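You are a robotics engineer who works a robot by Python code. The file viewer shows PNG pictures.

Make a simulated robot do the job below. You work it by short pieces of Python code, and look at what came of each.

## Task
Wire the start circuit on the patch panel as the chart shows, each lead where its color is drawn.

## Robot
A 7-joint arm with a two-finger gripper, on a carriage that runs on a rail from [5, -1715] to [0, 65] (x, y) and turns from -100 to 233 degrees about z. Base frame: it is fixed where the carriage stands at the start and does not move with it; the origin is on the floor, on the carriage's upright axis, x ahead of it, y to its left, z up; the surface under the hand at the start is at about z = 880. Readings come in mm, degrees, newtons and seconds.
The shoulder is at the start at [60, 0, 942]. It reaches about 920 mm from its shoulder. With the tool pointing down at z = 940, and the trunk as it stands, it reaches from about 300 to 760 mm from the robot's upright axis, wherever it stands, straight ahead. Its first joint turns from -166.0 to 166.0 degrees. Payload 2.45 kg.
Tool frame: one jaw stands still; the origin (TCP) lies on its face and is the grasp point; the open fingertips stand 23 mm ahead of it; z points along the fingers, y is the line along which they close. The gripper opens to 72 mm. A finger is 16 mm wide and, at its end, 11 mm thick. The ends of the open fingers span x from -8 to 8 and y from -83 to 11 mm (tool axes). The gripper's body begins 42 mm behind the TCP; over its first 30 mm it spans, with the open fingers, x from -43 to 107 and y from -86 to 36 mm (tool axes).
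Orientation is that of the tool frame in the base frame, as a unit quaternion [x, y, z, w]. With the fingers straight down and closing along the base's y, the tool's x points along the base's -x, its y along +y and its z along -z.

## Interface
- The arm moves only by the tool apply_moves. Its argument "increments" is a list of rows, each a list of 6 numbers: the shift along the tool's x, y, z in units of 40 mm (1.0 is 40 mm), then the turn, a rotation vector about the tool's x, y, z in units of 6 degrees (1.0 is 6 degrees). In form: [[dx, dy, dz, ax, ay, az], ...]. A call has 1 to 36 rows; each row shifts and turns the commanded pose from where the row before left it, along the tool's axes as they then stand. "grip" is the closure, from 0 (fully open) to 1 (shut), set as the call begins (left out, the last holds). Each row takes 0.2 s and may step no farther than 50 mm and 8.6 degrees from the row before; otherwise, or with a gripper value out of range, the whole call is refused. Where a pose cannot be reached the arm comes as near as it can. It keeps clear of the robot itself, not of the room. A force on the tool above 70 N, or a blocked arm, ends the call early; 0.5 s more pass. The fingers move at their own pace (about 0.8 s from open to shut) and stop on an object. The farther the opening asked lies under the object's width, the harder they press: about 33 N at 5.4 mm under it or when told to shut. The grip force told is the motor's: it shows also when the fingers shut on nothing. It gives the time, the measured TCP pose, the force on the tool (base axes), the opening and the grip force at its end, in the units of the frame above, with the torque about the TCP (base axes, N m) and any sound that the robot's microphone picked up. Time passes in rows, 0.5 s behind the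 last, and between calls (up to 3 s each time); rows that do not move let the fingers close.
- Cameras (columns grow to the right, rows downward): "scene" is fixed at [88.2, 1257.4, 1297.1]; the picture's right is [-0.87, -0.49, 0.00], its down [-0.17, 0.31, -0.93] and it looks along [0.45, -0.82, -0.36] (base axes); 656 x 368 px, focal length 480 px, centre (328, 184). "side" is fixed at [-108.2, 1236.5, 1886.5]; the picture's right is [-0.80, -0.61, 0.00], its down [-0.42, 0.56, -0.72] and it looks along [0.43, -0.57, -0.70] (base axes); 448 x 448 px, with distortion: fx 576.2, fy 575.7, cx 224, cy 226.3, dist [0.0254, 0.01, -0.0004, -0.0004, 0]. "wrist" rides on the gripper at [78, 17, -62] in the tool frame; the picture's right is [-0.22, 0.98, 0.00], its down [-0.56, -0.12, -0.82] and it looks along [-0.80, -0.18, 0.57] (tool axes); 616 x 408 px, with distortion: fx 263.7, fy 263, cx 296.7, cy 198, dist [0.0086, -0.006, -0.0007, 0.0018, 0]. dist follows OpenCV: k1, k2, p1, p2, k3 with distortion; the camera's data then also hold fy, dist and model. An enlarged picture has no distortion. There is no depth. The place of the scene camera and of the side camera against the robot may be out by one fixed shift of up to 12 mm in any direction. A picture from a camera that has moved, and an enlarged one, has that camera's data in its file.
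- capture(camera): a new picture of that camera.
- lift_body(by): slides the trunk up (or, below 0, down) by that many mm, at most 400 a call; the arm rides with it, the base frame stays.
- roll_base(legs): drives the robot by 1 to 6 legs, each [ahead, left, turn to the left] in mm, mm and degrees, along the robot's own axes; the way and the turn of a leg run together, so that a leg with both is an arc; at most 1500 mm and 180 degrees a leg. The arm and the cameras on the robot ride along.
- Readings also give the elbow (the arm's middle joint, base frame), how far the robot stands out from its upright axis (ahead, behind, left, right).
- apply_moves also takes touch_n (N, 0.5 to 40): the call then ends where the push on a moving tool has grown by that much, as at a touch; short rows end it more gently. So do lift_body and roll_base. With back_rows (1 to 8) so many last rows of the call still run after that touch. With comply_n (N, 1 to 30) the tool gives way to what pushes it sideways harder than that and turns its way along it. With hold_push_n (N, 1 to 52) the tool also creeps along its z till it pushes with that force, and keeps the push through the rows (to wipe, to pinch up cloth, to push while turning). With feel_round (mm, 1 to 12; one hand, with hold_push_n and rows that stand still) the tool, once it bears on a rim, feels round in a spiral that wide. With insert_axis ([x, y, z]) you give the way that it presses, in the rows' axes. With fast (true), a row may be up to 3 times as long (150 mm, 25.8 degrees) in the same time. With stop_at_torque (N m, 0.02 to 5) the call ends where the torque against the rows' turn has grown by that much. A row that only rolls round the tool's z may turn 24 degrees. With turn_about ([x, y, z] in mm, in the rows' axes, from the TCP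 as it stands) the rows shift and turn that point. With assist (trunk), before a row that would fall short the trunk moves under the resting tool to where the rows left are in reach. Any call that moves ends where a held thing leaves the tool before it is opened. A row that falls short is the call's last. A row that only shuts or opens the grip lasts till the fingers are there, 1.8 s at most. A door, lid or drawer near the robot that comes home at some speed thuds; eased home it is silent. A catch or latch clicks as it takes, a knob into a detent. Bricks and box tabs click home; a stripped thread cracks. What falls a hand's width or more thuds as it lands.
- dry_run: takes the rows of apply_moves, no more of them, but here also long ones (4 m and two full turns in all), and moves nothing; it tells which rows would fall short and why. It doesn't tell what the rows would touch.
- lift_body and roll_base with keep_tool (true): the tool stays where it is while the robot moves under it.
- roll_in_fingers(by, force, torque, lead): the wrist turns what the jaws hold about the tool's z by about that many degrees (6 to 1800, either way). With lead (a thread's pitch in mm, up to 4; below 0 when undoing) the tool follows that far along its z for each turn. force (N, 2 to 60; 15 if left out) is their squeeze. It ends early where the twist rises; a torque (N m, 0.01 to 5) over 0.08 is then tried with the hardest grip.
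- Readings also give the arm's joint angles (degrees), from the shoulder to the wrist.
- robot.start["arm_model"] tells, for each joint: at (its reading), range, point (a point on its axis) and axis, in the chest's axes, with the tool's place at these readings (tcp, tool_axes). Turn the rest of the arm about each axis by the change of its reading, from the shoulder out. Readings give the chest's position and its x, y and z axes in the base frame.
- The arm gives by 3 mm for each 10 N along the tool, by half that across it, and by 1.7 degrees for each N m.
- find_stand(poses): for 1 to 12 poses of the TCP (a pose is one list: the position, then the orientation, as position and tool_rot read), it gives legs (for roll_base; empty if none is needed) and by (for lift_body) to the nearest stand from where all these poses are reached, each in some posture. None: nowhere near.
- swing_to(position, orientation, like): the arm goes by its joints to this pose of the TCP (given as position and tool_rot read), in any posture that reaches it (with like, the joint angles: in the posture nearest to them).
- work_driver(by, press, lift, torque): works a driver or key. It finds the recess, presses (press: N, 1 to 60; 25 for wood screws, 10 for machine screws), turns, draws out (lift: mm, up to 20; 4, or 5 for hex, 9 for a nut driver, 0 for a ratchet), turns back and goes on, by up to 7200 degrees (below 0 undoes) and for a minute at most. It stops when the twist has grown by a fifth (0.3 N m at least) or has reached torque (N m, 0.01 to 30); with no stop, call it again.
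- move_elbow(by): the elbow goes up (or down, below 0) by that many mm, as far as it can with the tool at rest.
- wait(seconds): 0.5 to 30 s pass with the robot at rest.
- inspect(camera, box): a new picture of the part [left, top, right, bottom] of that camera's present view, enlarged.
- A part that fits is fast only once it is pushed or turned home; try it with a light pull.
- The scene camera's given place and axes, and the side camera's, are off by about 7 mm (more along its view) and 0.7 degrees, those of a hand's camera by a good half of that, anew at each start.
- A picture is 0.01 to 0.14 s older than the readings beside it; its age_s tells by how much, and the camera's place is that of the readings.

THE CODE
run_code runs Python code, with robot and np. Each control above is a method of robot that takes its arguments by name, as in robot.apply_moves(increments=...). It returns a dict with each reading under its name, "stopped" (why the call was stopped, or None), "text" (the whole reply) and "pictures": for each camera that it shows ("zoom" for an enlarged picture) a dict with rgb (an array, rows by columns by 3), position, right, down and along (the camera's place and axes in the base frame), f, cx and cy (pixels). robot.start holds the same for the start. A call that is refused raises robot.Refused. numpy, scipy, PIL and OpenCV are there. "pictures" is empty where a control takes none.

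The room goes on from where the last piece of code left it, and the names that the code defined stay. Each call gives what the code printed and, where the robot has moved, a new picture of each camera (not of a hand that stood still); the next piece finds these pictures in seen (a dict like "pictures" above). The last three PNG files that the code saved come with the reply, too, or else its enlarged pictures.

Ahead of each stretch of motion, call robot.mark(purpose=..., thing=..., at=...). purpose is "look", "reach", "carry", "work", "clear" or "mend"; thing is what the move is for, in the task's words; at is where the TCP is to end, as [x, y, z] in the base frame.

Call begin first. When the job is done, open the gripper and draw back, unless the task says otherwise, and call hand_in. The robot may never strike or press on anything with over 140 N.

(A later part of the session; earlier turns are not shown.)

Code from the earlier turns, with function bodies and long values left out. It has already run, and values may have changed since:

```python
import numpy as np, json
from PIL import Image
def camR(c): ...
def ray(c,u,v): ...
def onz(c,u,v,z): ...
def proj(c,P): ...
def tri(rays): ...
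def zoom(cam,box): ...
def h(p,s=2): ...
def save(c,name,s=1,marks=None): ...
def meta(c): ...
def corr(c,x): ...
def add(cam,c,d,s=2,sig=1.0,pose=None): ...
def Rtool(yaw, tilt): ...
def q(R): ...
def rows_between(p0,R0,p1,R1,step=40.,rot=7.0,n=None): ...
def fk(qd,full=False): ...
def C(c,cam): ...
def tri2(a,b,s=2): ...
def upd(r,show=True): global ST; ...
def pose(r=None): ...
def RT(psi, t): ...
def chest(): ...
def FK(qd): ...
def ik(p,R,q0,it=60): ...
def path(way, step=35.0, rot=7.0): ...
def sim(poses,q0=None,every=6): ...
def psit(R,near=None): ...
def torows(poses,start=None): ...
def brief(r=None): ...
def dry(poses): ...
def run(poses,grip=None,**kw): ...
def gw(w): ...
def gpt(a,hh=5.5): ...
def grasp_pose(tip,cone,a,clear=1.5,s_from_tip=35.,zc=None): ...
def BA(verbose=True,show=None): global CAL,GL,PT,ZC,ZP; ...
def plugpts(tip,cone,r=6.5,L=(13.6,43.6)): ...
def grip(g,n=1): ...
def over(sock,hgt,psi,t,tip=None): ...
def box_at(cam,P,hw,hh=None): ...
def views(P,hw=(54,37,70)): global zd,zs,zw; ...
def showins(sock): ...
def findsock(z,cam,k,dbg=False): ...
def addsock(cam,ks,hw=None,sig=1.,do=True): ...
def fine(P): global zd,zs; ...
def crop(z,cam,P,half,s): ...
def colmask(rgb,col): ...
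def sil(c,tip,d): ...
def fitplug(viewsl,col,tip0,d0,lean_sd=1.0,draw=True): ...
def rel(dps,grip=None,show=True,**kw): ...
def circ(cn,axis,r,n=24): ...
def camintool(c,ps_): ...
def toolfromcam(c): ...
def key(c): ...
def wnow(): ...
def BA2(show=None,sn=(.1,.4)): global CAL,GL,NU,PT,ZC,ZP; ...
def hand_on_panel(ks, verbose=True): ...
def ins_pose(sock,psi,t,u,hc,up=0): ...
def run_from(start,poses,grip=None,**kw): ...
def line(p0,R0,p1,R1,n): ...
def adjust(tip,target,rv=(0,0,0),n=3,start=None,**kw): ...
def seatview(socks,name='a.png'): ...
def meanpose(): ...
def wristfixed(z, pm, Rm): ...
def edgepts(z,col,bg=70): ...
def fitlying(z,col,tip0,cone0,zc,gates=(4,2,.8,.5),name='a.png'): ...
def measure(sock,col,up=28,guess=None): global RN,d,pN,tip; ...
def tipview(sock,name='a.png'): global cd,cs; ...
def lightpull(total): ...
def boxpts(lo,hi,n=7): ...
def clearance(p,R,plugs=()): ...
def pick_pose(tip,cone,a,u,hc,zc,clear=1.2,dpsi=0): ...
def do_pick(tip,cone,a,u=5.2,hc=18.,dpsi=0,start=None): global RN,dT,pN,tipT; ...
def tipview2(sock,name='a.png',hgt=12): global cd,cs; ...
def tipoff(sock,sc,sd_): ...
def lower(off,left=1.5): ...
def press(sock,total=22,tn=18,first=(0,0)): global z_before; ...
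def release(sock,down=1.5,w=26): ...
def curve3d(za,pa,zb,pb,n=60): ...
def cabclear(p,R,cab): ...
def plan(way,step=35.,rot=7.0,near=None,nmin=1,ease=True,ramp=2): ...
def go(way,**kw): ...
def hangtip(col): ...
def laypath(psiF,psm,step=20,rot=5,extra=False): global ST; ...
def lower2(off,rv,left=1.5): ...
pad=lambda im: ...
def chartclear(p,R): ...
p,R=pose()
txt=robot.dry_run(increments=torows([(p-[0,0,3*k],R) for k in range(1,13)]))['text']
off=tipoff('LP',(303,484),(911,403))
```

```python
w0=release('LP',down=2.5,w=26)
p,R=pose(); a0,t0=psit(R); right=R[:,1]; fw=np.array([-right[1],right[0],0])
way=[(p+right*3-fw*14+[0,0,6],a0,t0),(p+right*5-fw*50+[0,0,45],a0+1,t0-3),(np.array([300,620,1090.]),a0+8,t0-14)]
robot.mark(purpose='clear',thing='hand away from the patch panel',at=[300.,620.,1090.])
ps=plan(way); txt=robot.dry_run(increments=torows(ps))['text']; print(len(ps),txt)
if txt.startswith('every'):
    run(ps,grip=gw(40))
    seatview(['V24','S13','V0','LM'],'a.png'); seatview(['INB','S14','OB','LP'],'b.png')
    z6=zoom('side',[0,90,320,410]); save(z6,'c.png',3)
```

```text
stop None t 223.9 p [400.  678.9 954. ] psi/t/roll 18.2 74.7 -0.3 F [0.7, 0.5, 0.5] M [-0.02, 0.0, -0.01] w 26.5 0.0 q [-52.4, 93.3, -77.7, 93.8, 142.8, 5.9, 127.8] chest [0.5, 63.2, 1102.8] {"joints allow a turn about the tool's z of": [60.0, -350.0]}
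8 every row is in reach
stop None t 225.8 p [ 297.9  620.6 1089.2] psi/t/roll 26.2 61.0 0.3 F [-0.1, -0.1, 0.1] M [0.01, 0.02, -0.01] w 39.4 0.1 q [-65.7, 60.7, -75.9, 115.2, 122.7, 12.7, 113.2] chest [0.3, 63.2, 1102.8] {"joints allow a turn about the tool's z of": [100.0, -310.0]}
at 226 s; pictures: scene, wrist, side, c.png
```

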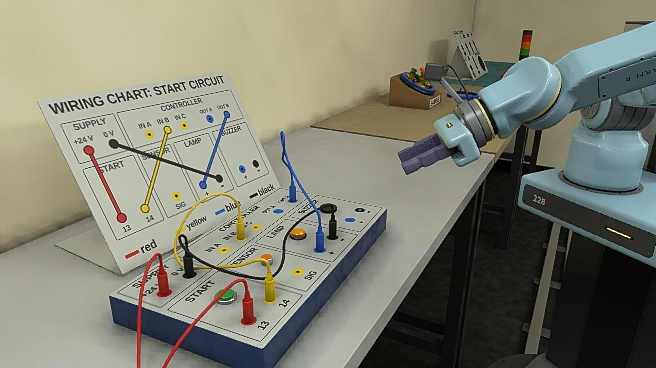

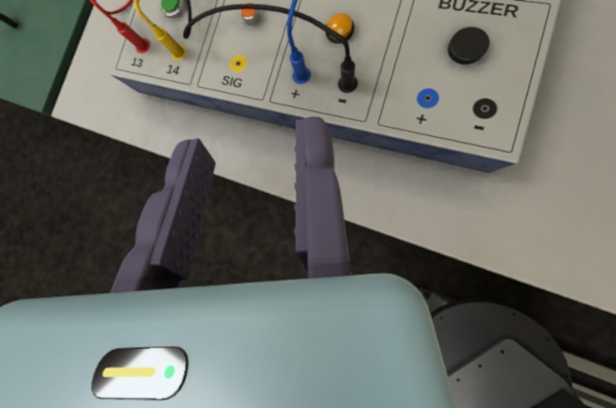

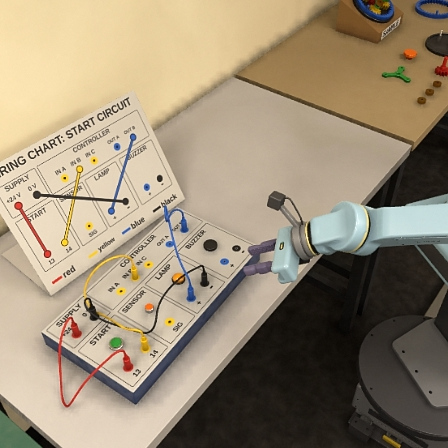

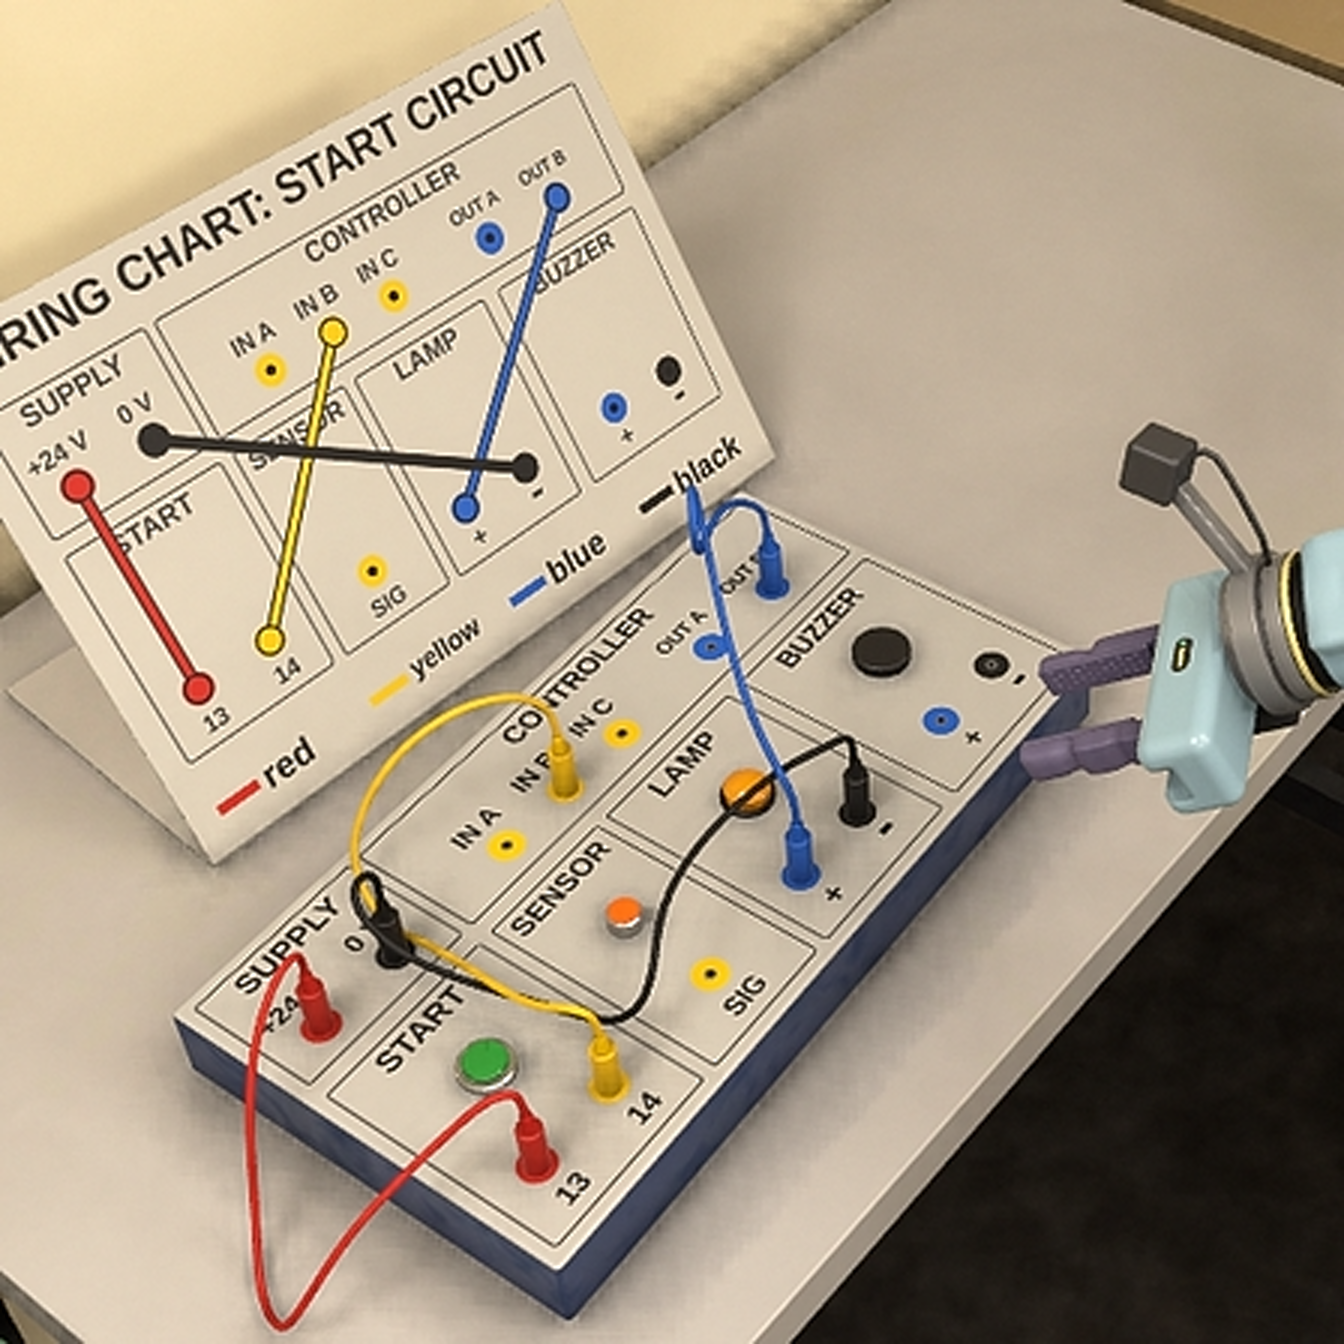

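```python
rows_=[]
for pair in (['V24','S13'],['V0','LM'],['INB','S14'],['OB','LP']):
    seatview(pair,'tmp.png'); rows_.append(np.array(Image.open('tmp.png')))
Image.fromarray(np.vstack(rows_[:2])).save('a.png'); Image.fromarray(np.vstack(rows_[2:])).save('b.png')
s0=robot.start['pictures']['scene']['rgb']; s1=robot.capture(camera='scene')['pictures']['scene']['rgb']
Image.fromarray(np.vstack([s0,s1])).save('c.png')
```

```text
at 226 s; pictures: a.png, b.png, c.png
```

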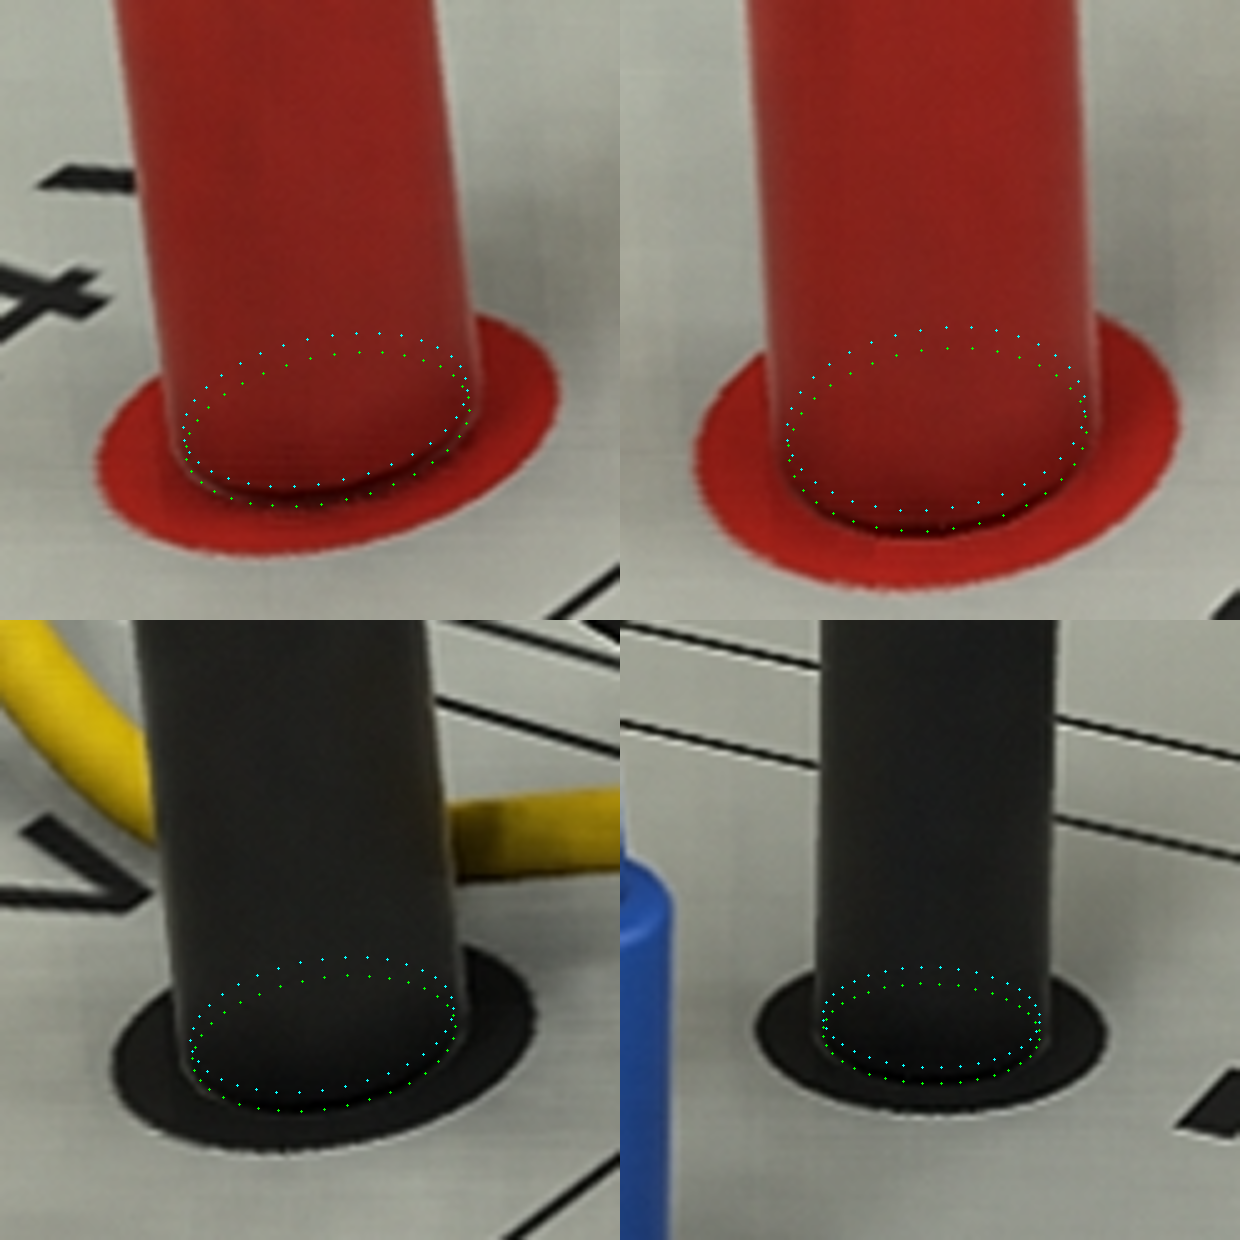

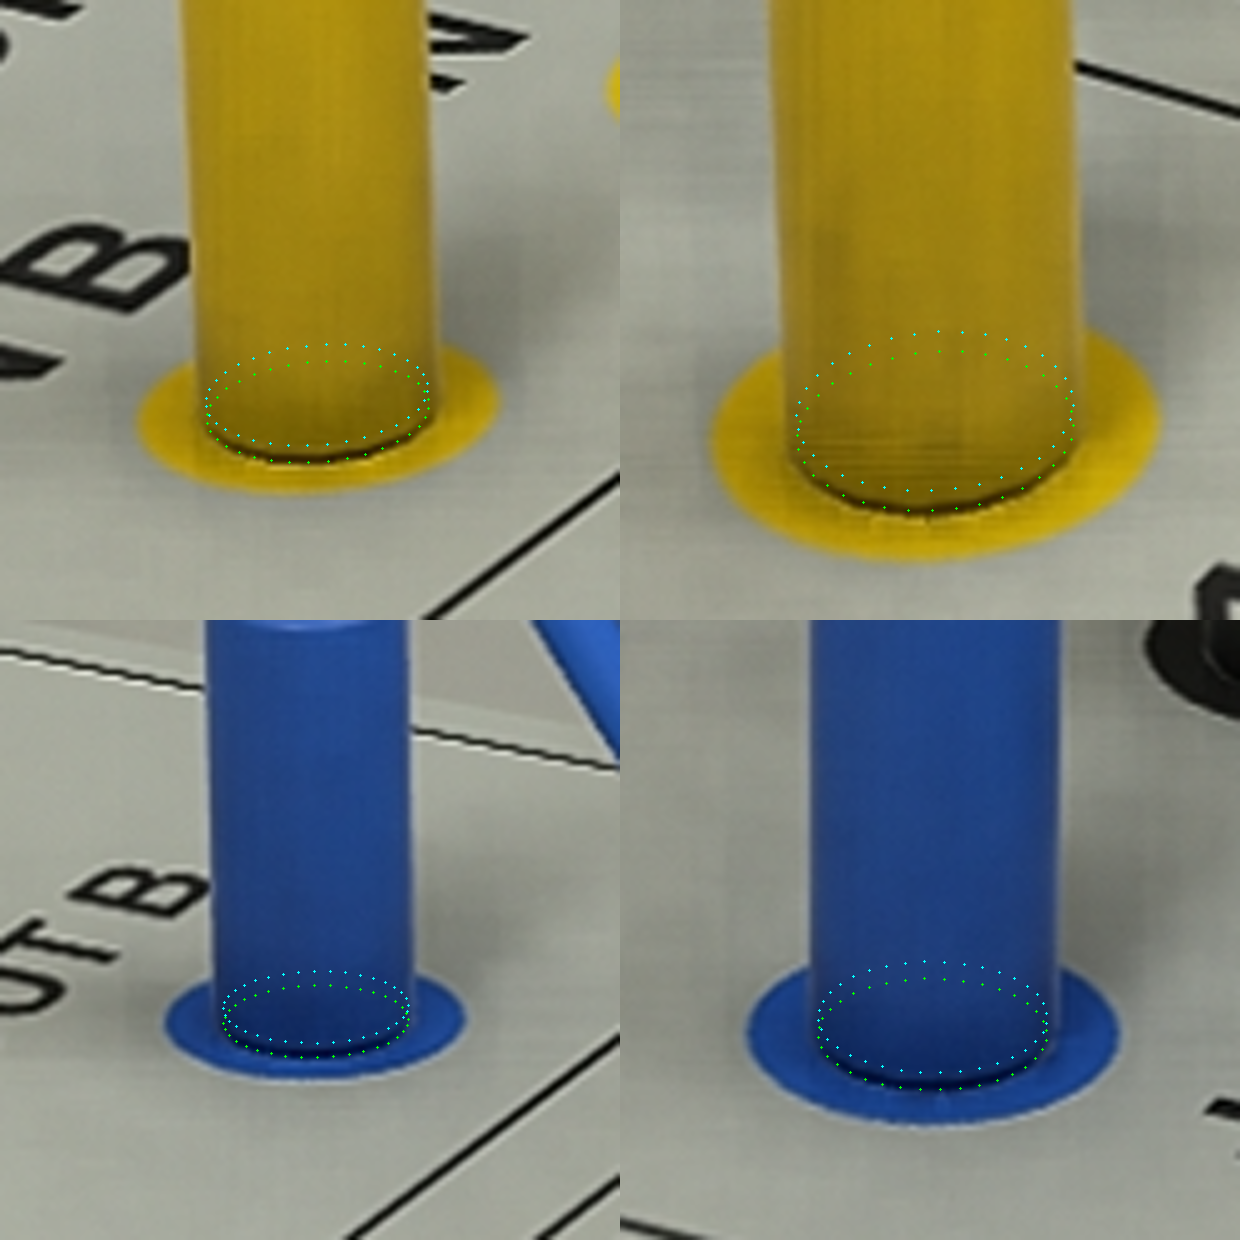

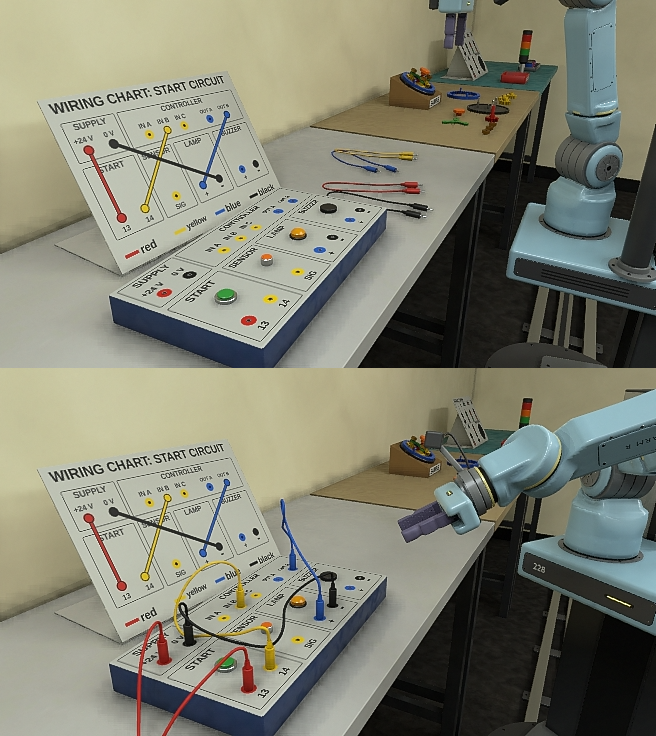

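Request:
hand_in()

```text
Handed in.
```

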